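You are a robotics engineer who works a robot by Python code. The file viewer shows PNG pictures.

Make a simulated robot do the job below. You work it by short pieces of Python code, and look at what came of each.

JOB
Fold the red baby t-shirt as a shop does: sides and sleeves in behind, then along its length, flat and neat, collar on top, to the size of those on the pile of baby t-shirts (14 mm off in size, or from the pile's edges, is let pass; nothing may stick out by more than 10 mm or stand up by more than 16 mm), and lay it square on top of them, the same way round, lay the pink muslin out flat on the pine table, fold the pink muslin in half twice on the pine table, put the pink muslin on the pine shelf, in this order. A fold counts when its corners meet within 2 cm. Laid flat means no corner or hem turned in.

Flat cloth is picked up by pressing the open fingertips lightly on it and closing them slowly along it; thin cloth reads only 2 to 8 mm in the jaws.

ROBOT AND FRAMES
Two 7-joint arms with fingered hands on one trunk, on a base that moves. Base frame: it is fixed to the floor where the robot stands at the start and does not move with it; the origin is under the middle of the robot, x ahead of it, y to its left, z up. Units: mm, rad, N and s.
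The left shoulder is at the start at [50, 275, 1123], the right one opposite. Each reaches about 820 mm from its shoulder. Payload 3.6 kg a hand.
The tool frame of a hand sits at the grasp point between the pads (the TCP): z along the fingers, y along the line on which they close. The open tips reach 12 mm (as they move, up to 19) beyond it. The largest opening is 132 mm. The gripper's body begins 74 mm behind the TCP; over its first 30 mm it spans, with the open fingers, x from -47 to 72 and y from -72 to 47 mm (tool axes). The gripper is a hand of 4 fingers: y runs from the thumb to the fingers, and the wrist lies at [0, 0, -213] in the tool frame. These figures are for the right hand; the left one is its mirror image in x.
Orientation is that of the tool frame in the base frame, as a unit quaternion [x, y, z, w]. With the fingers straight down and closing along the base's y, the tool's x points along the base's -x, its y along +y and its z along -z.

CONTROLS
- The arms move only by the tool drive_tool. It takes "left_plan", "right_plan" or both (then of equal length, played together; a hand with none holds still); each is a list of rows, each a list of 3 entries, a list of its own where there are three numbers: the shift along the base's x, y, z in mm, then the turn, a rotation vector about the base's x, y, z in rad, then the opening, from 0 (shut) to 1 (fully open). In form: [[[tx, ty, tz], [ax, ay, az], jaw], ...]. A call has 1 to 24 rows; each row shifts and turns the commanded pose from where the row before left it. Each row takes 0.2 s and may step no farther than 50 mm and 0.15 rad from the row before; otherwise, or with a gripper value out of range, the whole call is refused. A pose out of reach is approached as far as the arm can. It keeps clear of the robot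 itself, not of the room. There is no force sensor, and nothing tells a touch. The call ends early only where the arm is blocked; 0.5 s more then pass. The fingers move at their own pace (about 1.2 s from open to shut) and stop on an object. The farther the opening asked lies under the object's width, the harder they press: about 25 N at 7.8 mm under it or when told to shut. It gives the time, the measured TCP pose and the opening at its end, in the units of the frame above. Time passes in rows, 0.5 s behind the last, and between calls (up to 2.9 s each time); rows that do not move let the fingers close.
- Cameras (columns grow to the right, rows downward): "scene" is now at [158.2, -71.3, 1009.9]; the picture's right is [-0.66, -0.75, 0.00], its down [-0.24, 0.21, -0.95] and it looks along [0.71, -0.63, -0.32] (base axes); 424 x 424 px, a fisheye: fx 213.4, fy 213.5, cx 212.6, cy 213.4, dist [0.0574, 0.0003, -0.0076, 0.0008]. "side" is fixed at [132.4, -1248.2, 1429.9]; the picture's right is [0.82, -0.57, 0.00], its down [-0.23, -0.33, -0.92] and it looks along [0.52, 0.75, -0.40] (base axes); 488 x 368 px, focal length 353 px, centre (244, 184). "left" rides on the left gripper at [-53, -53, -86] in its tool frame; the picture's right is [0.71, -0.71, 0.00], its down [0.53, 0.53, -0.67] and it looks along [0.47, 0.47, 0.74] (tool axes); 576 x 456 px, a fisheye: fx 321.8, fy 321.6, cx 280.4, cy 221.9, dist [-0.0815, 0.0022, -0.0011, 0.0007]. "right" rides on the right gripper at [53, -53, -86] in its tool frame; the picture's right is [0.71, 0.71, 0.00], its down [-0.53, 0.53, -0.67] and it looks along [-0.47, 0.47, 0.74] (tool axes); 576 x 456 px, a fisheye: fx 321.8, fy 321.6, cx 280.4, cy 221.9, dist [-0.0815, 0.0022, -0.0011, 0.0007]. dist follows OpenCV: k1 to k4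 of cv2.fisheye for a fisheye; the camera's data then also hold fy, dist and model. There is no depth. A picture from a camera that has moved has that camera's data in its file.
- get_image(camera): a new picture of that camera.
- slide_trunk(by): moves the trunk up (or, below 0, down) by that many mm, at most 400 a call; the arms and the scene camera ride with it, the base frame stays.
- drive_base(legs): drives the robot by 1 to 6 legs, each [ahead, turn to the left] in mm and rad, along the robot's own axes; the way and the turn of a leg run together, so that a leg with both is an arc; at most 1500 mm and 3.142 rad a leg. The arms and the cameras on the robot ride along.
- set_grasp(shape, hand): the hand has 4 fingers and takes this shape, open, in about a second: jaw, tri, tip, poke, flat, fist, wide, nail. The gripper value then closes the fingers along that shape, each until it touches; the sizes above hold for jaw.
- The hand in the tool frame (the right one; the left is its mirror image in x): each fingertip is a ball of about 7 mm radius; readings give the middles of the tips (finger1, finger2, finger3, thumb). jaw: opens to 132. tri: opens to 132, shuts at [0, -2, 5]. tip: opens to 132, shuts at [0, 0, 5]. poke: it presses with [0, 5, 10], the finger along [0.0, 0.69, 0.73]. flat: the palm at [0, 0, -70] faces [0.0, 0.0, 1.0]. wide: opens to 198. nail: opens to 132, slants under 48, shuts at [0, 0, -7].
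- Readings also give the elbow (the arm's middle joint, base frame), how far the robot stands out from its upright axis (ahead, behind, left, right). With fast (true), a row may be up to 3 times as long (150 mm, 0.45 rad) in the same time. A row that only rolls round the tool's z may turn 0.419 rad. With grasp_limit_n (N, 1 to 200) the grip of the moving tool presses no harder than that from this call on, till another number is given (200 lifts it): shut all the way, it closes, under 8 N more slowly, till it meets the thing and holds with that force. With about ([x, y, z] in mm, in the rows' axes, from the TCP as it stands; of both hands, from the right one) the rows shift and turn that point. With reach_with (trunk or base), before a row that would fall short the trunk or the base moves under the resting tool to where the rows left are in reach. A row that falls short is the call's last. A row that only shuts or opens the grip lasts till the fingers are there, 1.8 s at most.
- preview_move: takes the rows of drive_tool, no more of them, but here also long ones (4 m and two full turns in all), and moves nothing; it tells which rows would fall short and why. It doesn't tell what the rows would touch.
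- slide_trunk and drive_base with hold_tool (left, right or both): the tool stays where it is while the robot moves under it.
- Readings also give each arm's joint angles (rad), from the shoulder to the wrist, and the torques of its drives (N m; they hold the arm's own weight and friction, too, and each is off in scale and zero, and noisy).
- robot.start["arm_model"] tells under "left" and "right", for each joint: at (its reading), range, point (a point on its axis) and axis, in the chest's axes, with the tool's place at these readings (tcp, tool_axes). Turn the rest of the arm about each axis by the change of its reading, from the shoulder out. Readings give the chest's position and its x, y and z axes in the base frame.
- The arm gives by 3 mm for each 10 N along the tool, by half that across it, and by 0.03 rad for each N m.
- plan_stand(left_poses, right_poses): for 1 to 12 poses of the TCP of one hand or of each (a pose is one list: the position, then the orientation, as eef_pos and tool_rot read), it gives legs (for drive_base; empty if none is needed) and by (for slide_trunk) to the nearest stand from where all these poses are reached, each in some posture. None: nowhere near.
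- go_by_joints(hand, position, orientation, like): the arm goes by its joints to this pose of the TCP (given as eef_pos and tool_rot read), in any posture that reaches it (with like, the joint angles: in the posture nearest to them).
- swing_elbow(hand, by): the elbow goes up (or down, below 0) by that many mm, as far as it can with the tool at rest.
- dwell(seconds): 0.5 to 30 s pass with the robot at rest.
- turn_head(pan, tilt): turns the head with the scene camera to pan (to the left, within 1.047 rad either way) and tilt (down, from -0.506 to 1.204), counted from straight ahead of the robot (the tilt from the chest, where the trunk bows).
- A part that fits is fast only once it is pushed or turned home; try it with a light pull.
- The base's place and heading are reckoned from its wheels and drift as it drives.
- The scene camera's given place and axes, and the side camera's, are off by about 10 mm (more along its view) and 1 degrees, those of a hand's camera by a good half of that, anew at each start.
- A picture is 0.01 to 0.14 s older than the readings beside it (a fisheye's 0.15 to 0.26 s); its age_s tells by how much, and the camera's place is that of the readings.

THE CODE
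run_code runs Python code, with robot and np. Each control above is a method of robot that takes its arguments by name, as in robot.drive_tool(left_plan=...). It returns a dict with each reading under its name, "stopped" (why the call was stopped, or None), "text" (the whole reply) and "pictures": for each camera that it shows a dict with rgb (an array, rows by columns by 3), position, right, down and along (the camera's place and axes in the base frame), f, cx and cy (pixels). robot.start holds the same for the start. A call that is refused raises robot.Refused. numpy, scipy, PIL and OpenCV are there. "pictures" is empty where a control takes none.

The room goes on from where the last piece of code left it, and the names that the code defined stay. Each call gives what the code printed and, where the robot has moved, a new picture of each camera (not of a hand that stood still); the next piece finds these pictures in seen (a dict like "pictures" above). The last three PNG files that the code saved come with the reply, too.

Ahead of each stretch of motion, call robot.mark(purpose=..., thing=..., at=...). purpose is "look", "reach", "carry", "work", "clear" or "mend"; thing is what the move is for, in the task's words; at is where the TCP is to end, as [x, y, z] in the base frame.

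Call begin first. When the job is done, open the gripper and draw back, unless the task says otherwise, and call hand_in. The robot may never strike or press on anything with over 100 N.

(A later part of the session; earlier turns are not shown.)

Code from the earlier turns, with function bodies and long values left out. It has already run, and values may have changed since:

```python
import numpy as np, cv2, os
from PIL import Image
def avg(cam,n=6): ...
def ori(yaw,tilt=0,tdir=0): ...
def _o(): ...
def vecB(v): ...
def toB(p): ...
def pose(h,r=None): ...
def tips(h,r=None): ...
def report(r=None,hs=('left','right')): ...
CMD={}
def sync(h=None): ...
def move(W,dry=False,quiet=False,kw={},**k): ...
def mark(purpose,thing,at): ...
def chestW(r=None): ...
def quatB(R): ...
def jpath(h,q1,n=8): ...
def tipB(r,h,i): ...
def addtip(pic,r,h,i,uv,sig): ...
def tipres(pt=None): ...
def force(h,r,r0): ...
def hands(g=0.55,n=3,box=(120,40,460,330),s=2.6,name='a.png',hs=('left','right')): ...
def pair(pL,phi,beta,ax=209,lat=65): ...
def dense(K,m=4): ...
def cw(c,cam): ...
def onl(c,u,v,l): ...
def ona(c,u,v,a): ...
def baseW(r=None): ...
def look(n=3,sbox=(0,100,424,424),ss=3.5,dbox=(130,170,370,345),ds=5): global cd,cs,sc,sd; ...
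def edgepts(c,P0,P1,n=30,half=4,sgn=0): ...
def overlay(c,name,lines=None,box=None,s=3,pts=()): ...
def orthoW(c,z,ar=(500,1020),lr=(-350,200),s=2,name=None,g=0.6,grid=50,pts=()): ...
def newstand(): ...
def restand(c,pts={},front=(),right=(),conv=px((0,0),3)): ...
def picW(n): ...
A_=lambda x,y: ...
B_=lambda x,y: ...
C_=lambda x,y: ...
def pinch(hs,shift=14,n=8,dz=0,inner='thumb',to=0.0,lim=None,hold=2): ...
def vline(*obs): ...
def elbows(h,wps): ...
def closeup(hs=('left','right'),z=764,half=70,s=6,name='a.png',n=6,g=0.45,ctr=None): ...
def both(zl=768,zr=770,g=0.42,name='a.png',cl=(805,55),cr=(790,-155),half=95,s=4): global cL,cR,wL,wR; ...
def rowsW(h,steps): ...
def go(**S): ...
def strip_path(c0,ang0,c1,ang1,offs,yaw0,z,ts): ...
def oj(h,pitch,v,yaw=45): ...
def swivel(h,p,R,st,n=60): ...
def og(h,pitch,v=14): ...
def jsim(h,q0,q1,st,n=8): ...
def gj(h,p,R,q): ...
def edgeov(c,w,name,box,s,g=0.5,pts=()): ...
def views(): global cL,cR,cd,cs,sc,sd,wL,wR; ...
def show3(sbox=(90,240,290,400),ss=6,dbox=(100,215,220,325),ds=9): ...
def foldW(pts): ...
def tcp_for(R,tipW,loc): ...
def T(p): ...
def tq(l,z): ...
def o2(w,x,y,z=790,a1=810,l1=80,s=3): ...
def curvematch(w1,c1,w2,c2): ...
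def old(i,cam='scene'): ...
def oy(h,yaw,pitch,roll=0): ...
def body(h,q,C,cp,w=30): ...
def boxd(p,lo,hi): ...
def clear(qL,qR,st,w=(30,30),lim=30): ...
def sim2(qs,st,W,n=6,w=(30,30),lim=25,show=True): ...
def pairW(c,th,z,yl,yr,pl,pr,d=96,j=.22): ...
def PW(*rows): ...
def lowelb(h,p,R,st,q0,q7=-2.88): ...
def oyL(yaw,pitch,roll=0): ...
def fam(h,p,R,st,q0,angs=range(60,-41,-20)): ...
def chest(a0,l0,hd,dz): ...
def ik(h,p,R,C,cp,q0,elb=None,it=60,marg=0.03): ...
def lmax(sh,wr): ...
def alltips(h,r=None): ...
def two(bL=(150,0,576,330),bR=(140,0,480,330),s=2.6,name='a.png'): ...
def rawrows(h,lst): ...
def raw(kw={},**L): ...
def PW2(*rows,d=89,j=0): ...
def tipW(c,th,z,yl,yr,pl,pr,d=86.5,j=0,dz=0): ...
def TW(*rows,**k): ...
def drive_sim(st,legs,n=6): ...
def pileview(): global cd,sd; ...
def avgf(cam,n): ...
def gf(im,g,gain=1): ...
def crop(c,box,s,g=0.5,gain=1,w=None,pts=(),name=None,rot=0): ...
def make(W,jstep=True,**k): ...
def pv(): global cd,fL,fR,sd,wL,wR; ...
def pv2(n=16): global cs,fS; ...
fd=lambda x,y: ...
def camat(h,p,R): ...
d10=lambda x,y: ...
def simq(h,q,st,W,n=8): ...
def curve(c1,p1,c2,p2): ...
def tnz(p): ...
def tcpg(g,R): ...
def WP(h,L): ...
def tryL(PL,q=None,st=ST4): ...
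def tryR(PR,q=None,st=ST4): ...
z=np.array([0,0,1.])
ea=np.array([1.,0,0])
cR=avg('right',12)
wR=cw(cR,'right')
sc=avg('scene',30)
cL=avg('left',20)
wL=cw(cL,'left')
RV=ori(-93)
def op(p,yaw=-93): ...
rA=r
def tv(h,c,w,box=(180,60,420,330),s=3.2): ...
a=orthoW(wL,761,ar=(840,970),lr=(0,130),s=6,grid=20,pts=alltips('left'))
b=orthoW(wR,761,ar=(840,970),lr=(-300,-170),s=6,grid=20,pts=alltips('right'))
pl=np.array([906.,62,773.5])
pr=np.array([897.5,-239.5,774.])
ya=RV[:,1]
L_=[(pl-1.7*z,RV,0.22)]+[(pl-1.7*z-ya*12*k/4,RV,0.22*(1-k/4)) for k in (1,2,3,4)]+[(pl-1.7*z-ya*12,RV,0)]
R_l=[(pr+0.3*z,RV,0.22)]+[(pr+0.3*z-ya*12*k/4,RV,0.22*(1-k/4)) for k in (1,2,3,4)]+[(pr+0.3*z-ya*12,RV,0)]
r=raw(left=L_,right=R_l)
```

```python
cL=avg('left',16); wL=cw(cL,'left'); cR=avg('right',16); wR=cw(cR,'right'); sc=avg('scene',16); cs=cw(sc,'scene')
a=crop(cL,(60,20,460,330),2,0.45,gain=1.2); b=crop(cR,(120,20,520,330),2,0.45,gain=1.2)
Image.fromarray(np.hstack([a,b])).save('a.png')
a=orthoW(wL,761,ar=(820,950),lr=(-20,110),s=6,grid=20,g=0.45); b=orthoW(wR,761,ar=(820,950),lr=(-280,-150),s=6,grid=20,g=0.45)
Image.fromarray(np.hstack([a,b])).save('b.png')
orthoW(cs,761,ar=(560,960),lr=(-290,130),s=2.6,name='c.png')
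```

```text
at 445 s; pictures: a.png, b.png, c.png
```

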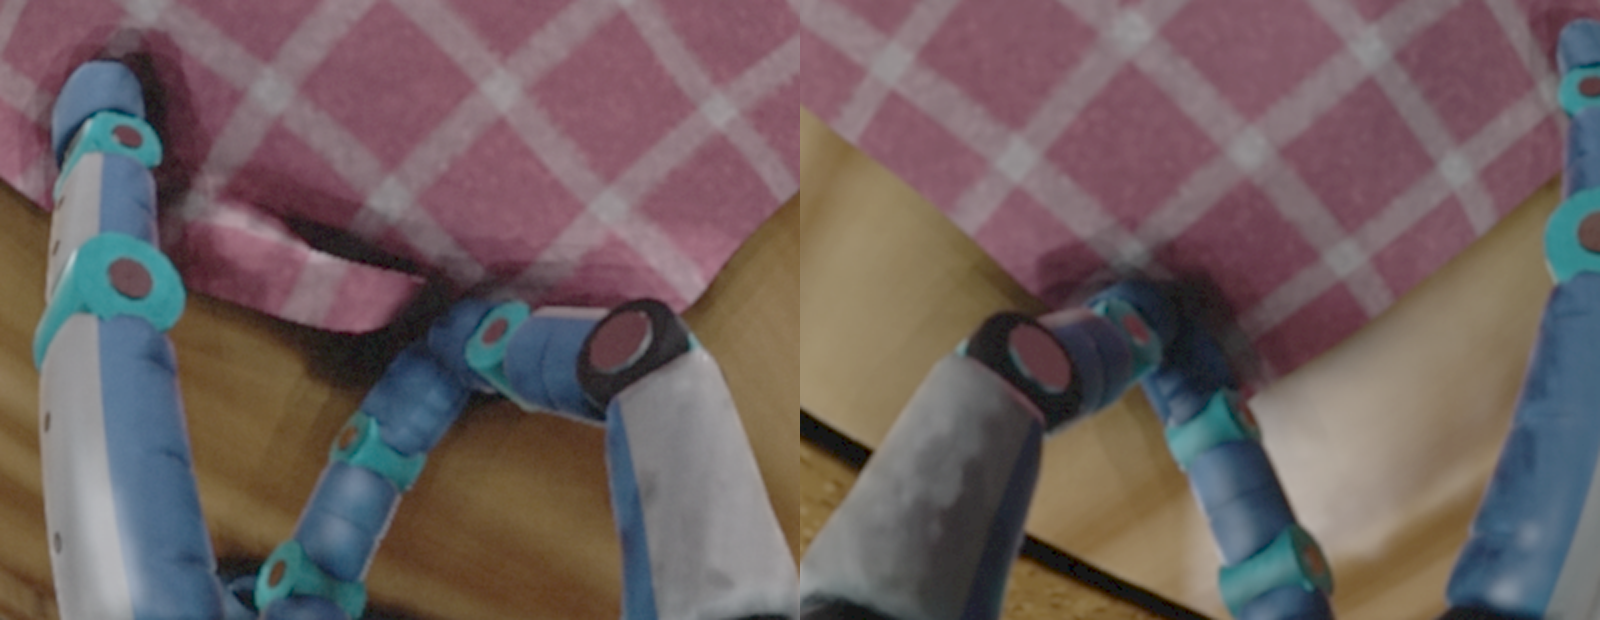

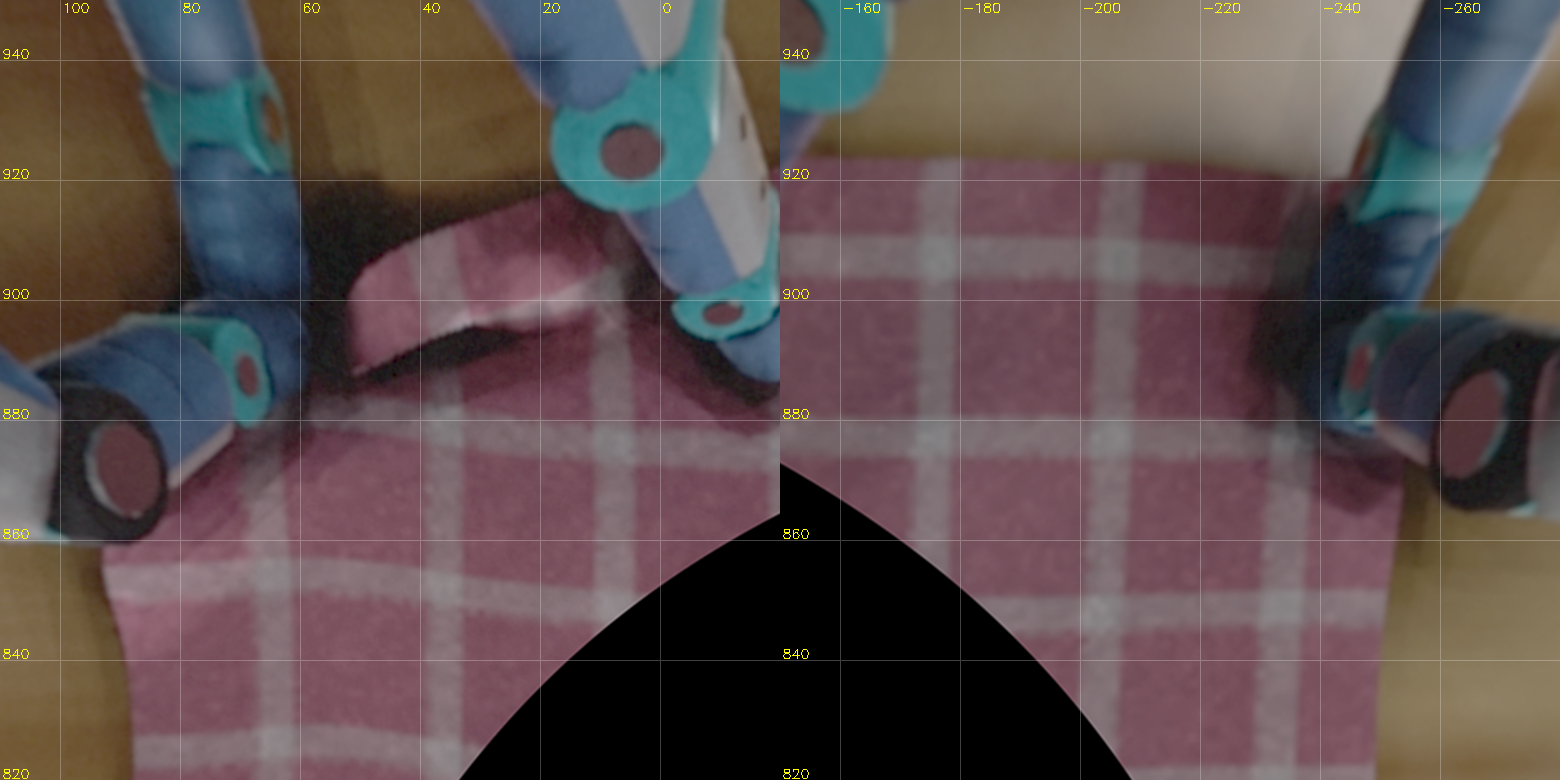

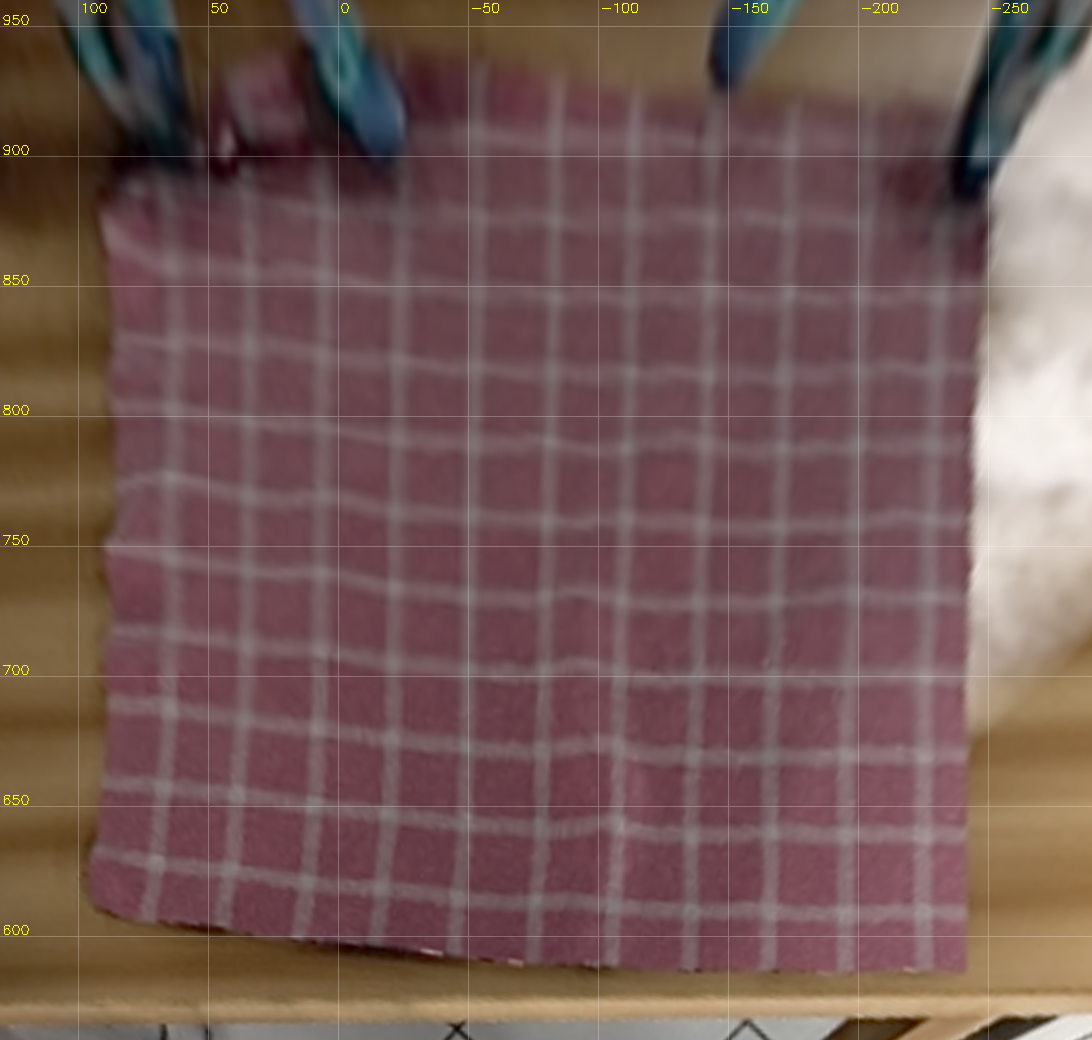

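```python
RV2=ori(-93,2.0,177)
p0=CMD['right'][0]; pr=np.array([895.,-238.5,772.8])
mark('mend','pink muslin',pr)
r=raw(right=[(p0+8*z,RV,0.0),(p0+9*z+5*ea,RV2,0.23),(pr+9*z,RV2,0.23),(pr+8*z,RV2,0.23),(pr+3*z,RV2,0.23),(pr,RV2,0.23)])
print(force('right',r,rA).round(1),r['right_fingertips'])
cR=avg('right',10); wR=cw(cR,'right')
Image.fromarray(tv('right',cR,wR)).save('a.png')
```

```text
t 447.1 stopped None
right tcp [ 896.3 -239.2  774.9] z [-0.03  0.   -1.  ] y [ 1.   -0.06 -0.03] w 31.5 elb [ 654. -384. 1032.] q [ 1.25  0.45 -1.1   0.87 -1.85  1.47 -2.46]
    tips [[-0.2, 19.7, 4.7], [0.0, -21.6, 4.9]] tq [12.91  3.34  4.3   0.77  0.28  0.09 -0.01]
[1.2 0.1 4.5] [[96.9, 0.3, -10.3], [-0.2, 19.7, 4.7], [-89.7, 0.5, -4.0], [0.0, -21.6, 4.9]]
at 447 s; pictures: scene, right, side, a.png
```

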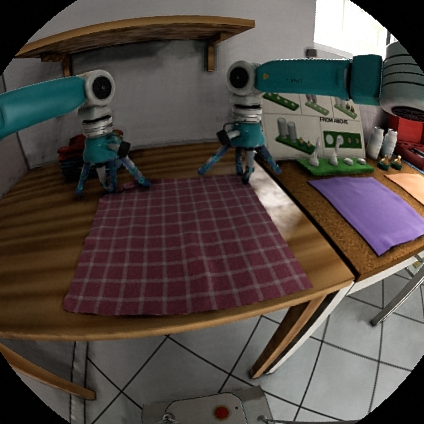

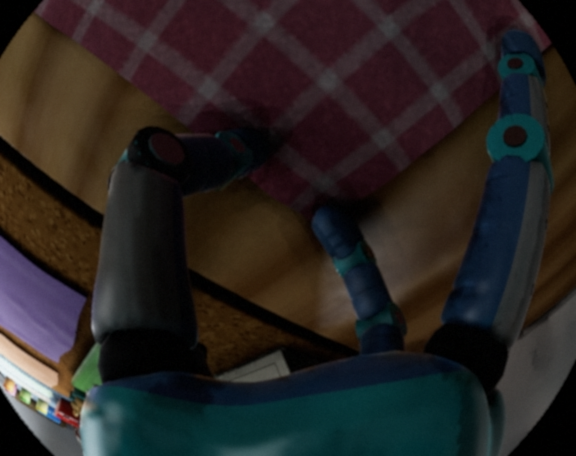

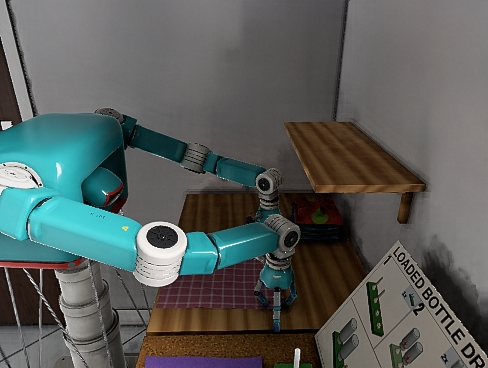

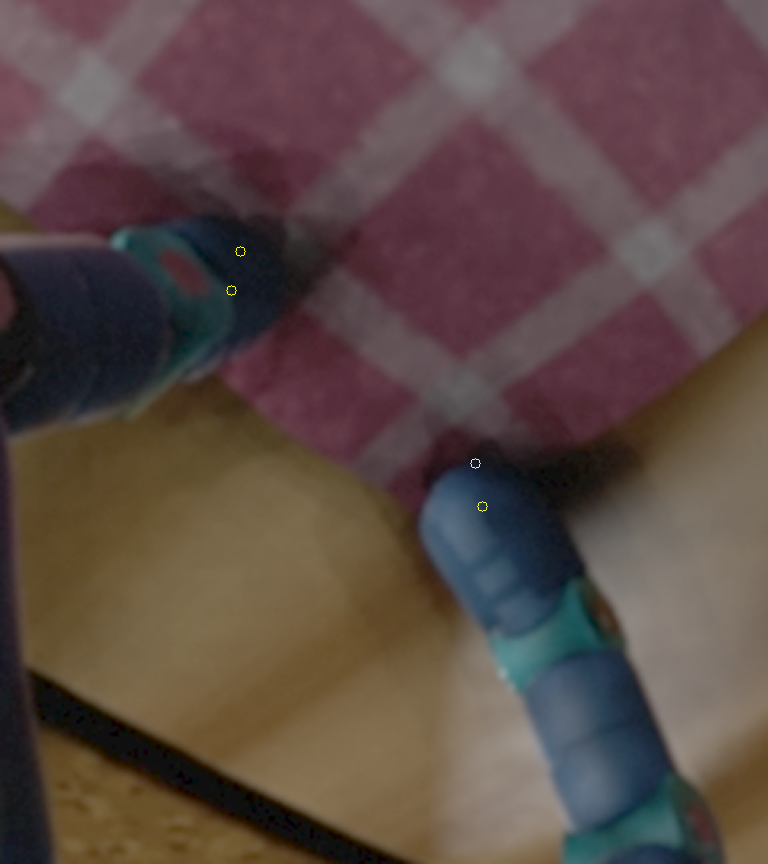

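```python
mark('mend','pink muslin',pr-12*ea)
r=raw(right=[(pr-1*z-ya*3,RV2,0.17),(pr-1*z-ya*6,RV2,0.11)])
print(force('right',r,rA).round(1),r['right_fingertips'])
cR=avg('right',3); cR=avg('right',8); wR=cw(cR,'right')
Image.fromarray(tv('right',cR,wR)).save('a.png')
```

```text
t 448.0 stopped None
right tcp [ 889.7 -238.7  770.4] z [-0.03  0.   -1.  ] y [ 1.   -0.05 -0.03] w 21.0 elb [ 652. -389. 1029.] q [ 1.23  0.46 -1.11  0.91 -1.85  1.48 -2.44]
    tips [[0.4, 3.7, -2.5], [0.0, -9.3, 0.0]] tq [15.74  4.02  5.29  0.88  0.16  0.2  -0.01]
[ 0.9  0.4 -0.5] [[88.2, -0.3, -3.1], [0.4, 3.7, -2.5], [-88.3, -0.5, -1.6], [0.0, -9.3, 0.0]]
at 448 s; pictures: scene, right, side, a.png
```

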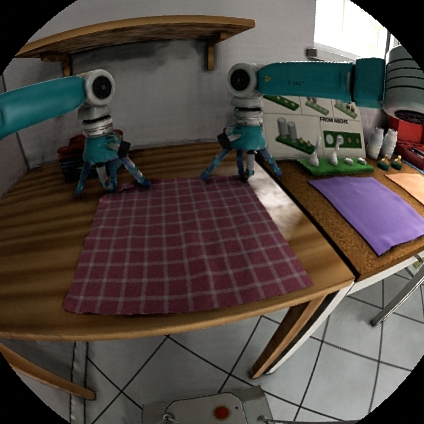

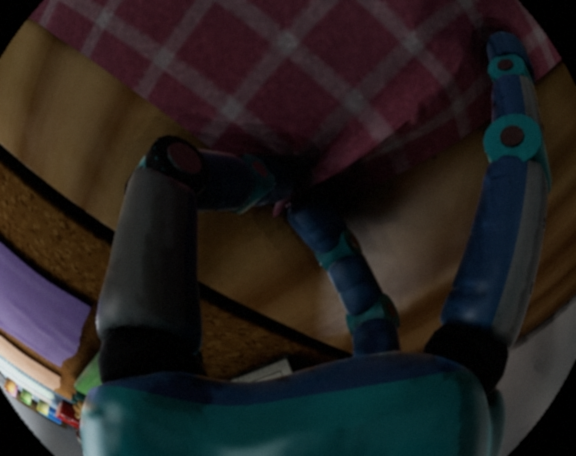

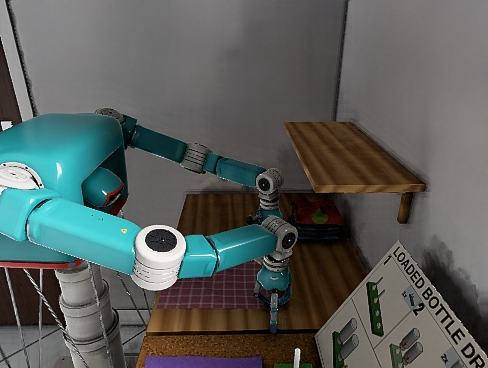

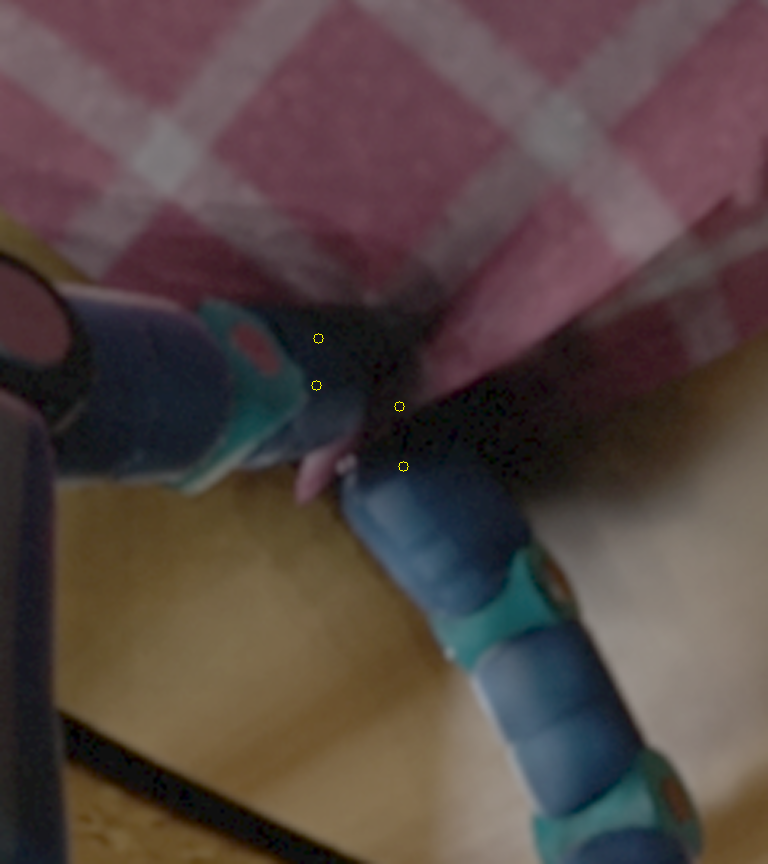

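```python
p0=CMD['right'][0]
r=raw(right=[(p0-ya*1,RV2,0.0),(p0-ya*1,RV2,0.0)])
print(r['right_fingertips'])
mark('work','pink muslin',(868,-236,805))
r=move({'left':[((892,62,782),RV,None),((876,62,806),op(87),None)],'right':[((885,-238,783),RV2,None),((868,-236,806),op(87),None)]},step=10)
for h in ('left','right'): print(h,r[h+'_fingertips'])
views(); cL=avg('left',10); wL=cw(cL,'left'); cR=avg('right',10); wR=cw(cR,'right')
a=crop(cL,(60,20,460,330),2,0.45,gain=1.2); b=crop(cR,(120,20,520,330),2,0.45,gain=1.2)
Image.fromarray(np.hstack([a,b])).save('a.png')
crop(sc,(40,110,340,330),4,0.55,name='b.png')
```

```text
t 448.9 stopped None
right tcp [ 888.5 -239.   773. ] z [-0.03  0.   -1.  ] y [ 1.   -0.05 -0.03] w 10.2 elb [ 652. -392. 1029.] q [ 1.23  0.47 -1.1   0.93 -1.85  1.48 -2.43]
    tips [[-0.6, 4.7, 1.0], [-0.2, -7.2, 2.8]] tq [13.17  3.85  4.41  0.45  0.09  0.09 -0.1 ]
[[77.8, 0.1, 3.3], [-0.6, 4.7, 1.0], [-83.3, -0.2, 1.1], [-0.2, -7.2, 2.8]]
t 450.8 stopped None
left tcp [877.   61.2 804.9] z [ 0.05 -0.   -1.  ] y [ 1.   -0.05  0.05] w 0.0 elb [ 646.  251. 1004.] q [ 1.16  0.37 -0.85  1.11  1.   -1.64  0.75]
    tips [[0.0, 3.5, 4.2], [-0.6, -4.0, 5.5]] tq [14.82  2.55  4.02  1.55  0.   -0.02  0.02]
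right tcp [ 867.7 -237.2  804.8] z [ 0.05 -0.   -1.  ] y [ 1.   -0.05  0.05] w 10.2 elb [ 643. -432. 1034.] q [ 1.2   0.59 -1.07  1.26 -1.91  1.52 -2.25]
    tips [[-0.5, 4.0, 0.6], [-0.2, -7.2, 2.8]] tq [15.59  3.68  6.29  0.71  0.15  0.1  -0.08]
left [[-86.5, -0.3, -2.2], [0.0, 3.5, 4.2], [86.5, 0.3, -1.1], [-0.6, -4.0, 5.5]]
right [[75.2, -0.2, 3.6], [-0.5, 4.0, 0.6], [-81.4, 0.8, 2.5], [-0.2, -7.2, 2.8]]
at 451 s; pictures: scene, right, left, side, a.png, b.png
```

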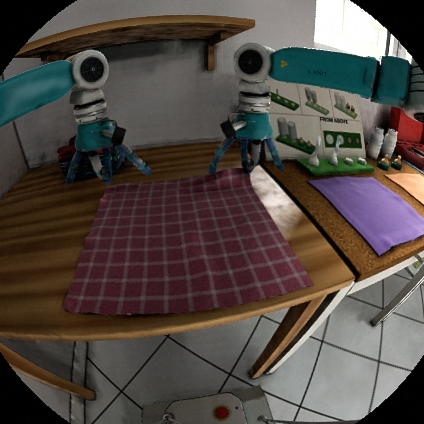

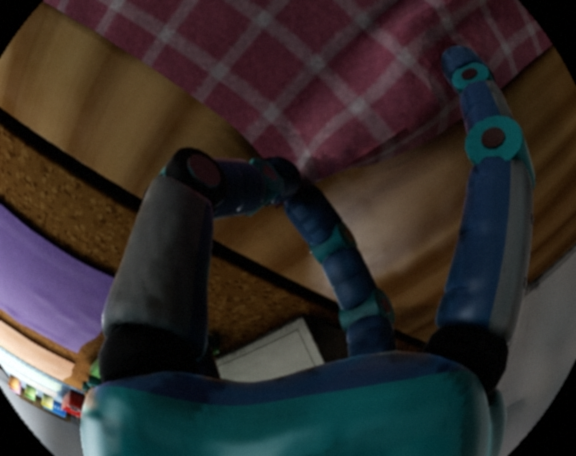

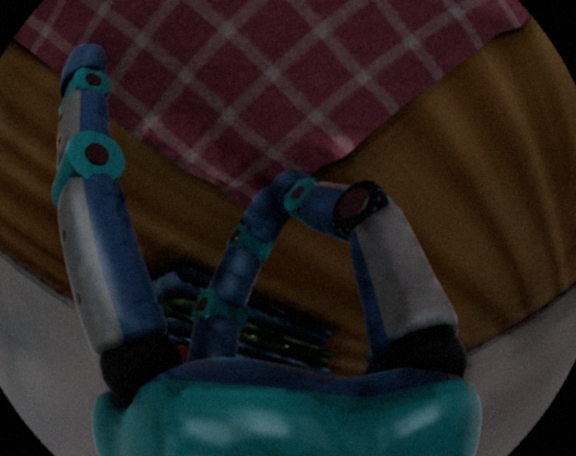

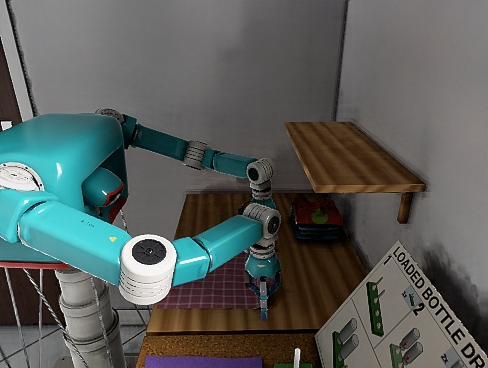

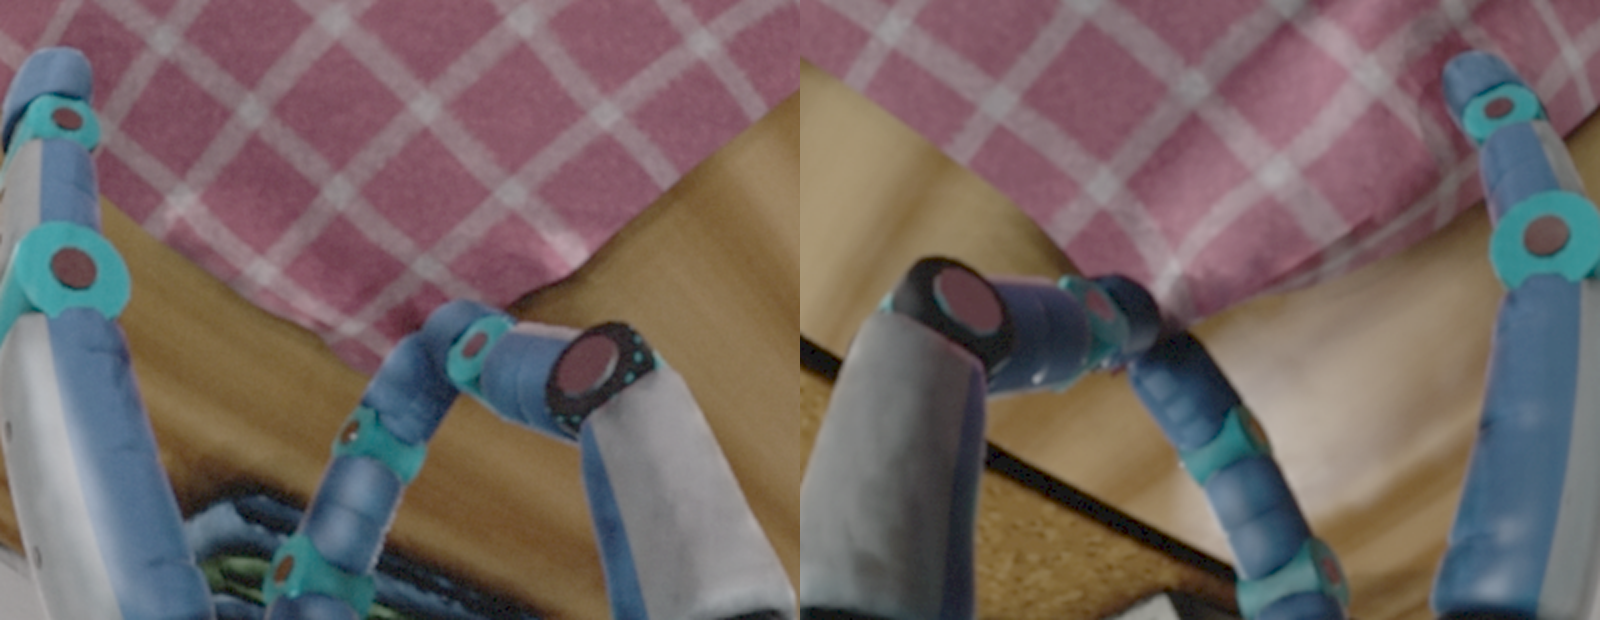

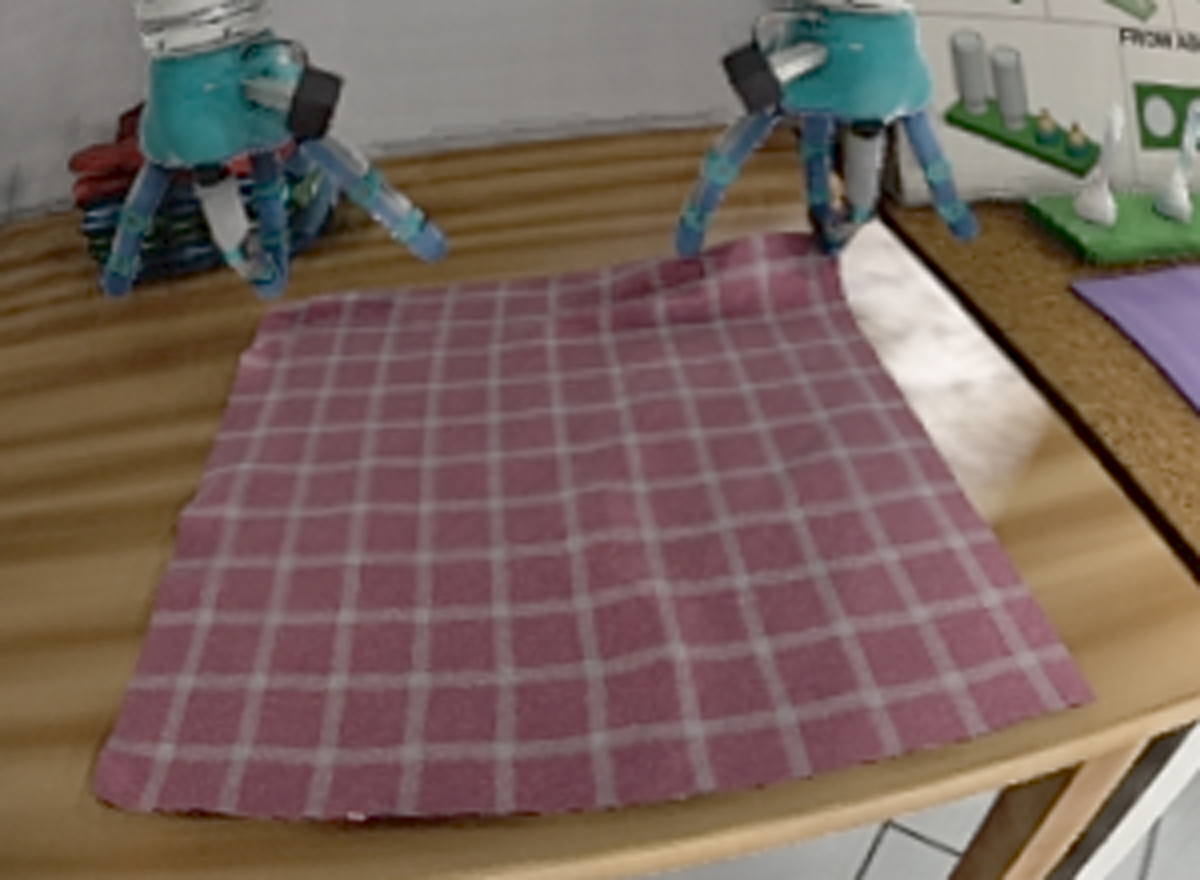

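```python
cL=avg('left',24); wL=cw(cL,'left')
a=orthoW(wL,761,ar=(820,950),lr=(-20,110),s=6,grid=20,g=0.45); b=orthoW(cs,761,ar=(820,950),lr=(-20,110),s=6,grid=20,g=0.5)
sd=avg('side',12); cd=cw(sd,'side'); c_=orthoW(cd,761,ar=(820,950),lr=(-20,110),s=6,grid=20,g=0.5)
Image.fromarray(np.hstack([a,b,c_])).save('a.png')
```

```text
at 451 s; pictures: none, as the robot has not moved
```

```python
Image.fromarray(np.hstack([a,b])).save('b.png'); Image.fromarray(c_).save('c.png')
```

```text
at 451 s; pictures: b.png, c.png
```

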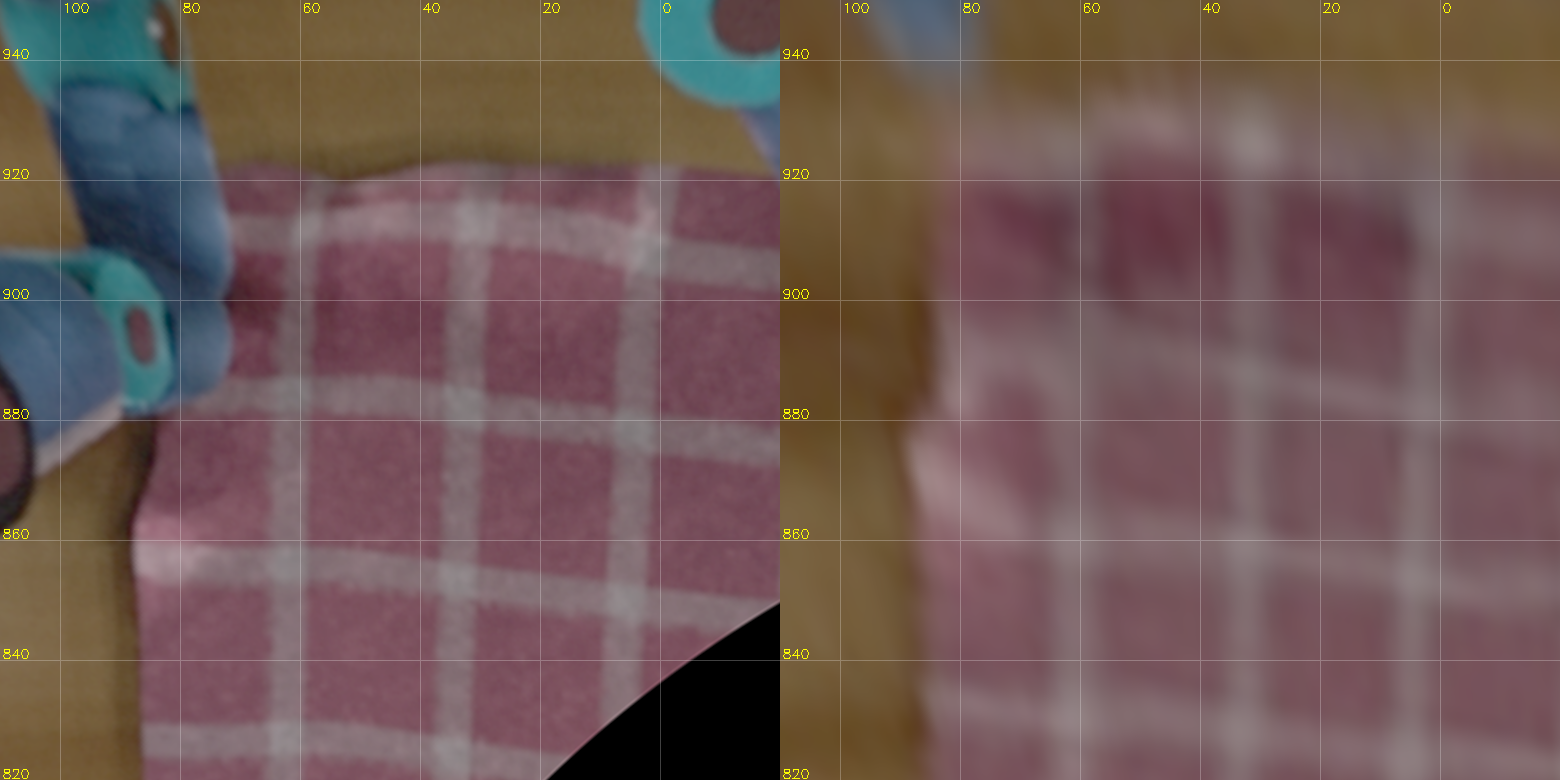

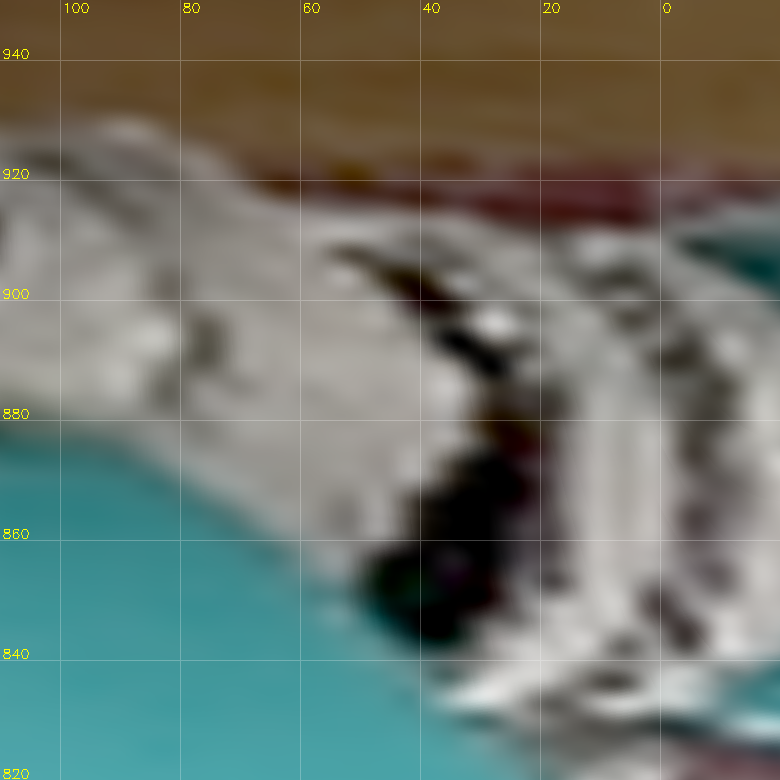

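```python
pl=np.array([892.,66,772.2])
mark('mend','pink muslin',pl)
p0=CMD['left'][0]
r=raw(left=[(p0*0.6+0.4*(pl+15*z),op(89),0.25),(pl+17*z,RV2,0.25),(pl+11*z,RV2,0.25),(pl+4*z,RV2,0.25),(pl,RV2,0.25)])
print(force('left',r,rA).round(1),r['left_fingertips'])
cL=avg('left',3); cL=avg('left',10); wL=cw(cL,'left')
a=tv('left',cL,wL); Image.fromarray(a).save('a.png')
```

```text
t 452.3 stopped None
left tcp [893.5  65.1 772.1] z [-0.03 -0.   -1.  ] y [ 1.   -0.06 -0.03] w 33.9 elb [ 651.  211. 1011.] q [ 1.22  0.26 -0.86  0.76  1.03 -1.57  0.56]
    tips [[0.3, 22.1, 5.0], [0.2, -23.6, 5.2]] tq [12.97  2.7   2.27  1.51  0.1  -0.11  0.06]
[0.9 0.  3.8] [[-94.9, -0.9, -8.0], [0.3, 22.1, 5.0], [92.0, 0.3, -5.8], [0.2, -23.6, 5.2]]
at 452 s; pictures: scene, left, side, a.png
```

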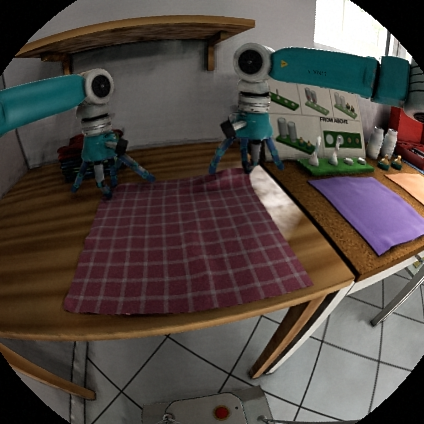

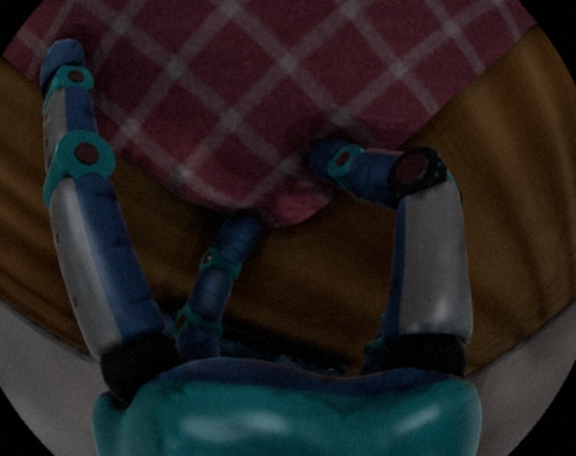

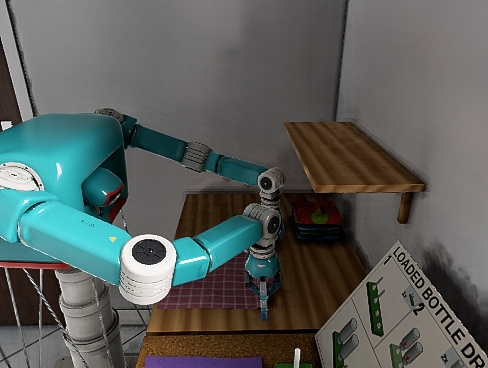

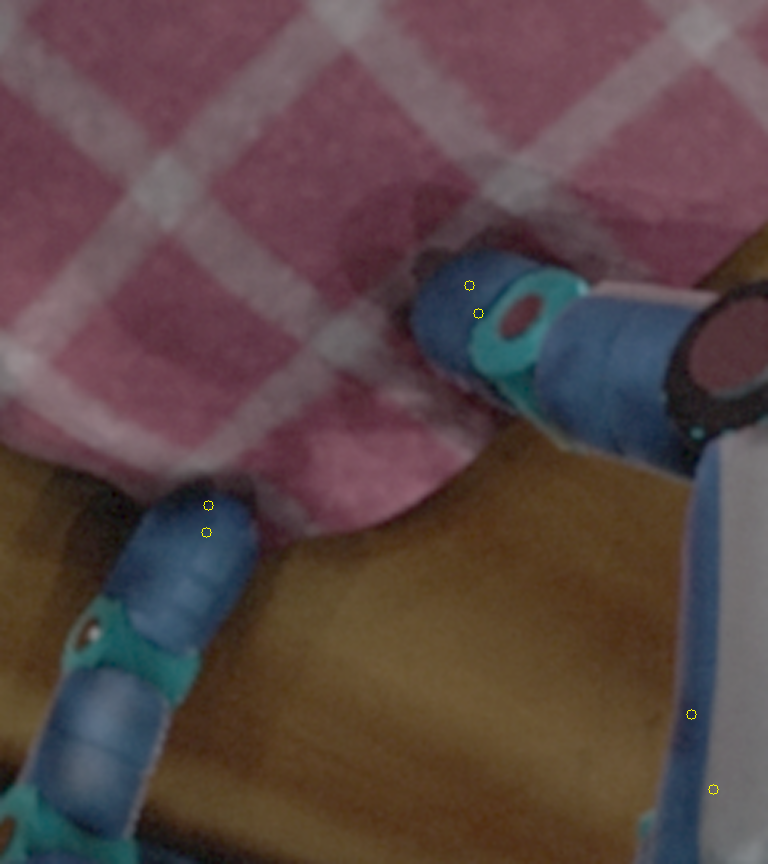

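```python
r=raw(left=[(pl-ya*3,RV2,0.185),(pl-ya*6,RV2,0.12)])
print(force('left',r,rA).round(1),r['left_fingertips'])
cL=avg('left',3); cL=avg('left',12); wL=cw(cL,'left')
Image.fromarray(crop(cL,(120,60,420,330),3.2,0.45,gain=1.2)).save('b.png')
```

```text
t 453.2 stopped None
left tcp [886.8  65.1 769.9] z [-0.04 -0.   -1.  ] y [ 1.   -0.06 -0.04] w 20.7 elb [ 649.  219. 1005.] q [ 1.19  0.28 -0.86  0.82  1.03 -1.58  0.59]
    tips [[0.4, 4.1, -3.0], [-0.4, -8.4, -0.6]] tq [15.27  2.86  3.18  1.4   0.04 -0.09 -0.01]
[-0.   0.2  0.3] [[-87.1, -0.1, -1.5], [0.4, 4.1, -3.0], [84.9, 0.1, -0.5], [-0.4, -8.4, -0.6]]
at 455 s; pictures: scene, left, side, b.png
```

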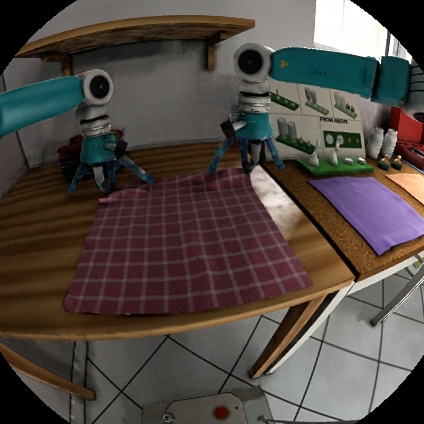

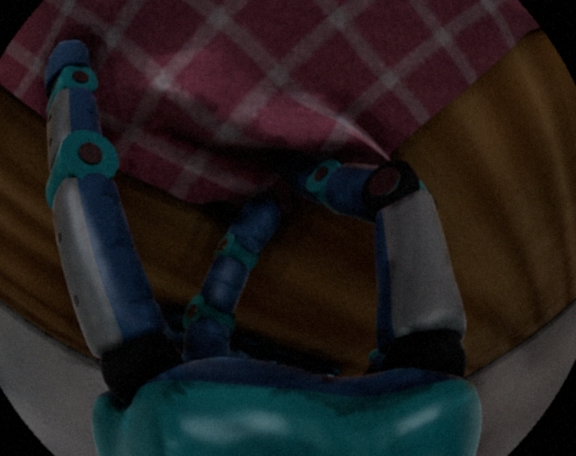

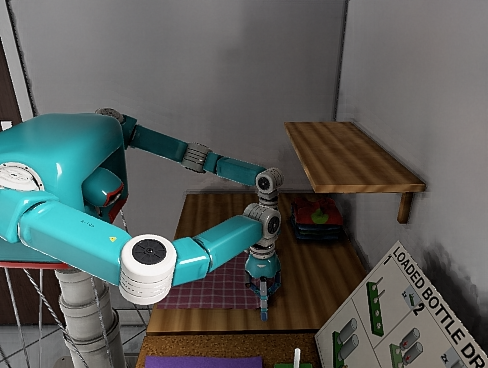

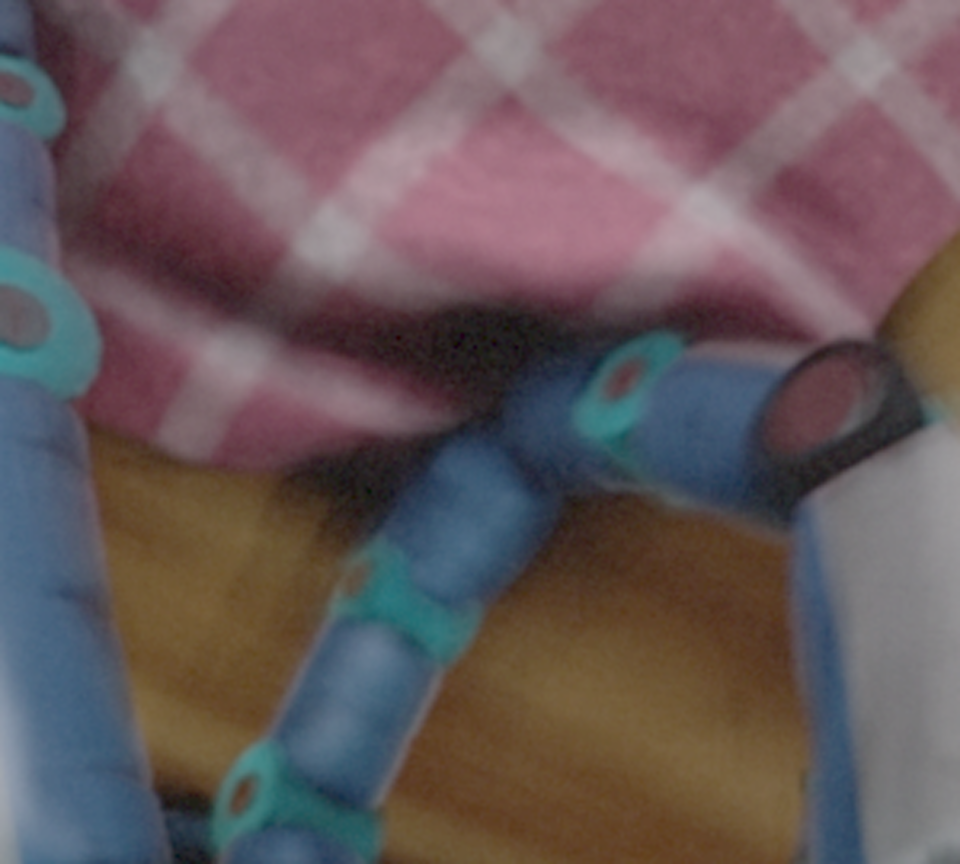

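```python
p0=CMD['left'][0]
mark('mend','pink muslin',(888,66,789))
r=raw(left=[(p0+9*z,RV2,0.12),(p0+16*z,RV,0.3),(p0+17*z,RV,0.3)])
print(r['left_fingertips'])
cL=avg('left',3); cL=avg('left',16); wL=cw(cL,'left'); sc=avg('scene',12); cs=cw(sc,'scene')
Image.fromarray(crop(cL,(120,30,420,300),3.2,0.45,gain=1.2)).save('a.png')
a=orthoW(wL,761,ar=(820,950),lr=(-20,110),s=6,grid=20,g=0.45,pts=alltips('left')); b=orthoW(cs,761,ar=(820,950),lr=(-20,110),s=6,grid=20,g=0.5)
Image.fromarray(np.hstack([a,b])).save('b.png')
```

```text
t 455.7 stopped None
left tcp [887.1  65.4 787.9] z [-0.  0. -1.] y [ 1.   -0.06 -0.  ] w 39.6 elb [ 649.  231. 1007.] q [ 1.19  0.31 -0.85  0.92  1.02 -1.61  0.64]
    tips [[0.1, 26.5, 5.2], [0.5, -27.6, 5.0]] tq [14.64  3.02  3.35  1.9  -0.03 -0.14  0.08]
[[-96.4, 0.1, -9.2], [0.1, 26.5, 5.2], [95.6, 0.2, -9.0], [0.5, -27.6, 5.0]]
at 456 s; pictures: scene, left, side, a.png, b.png
```

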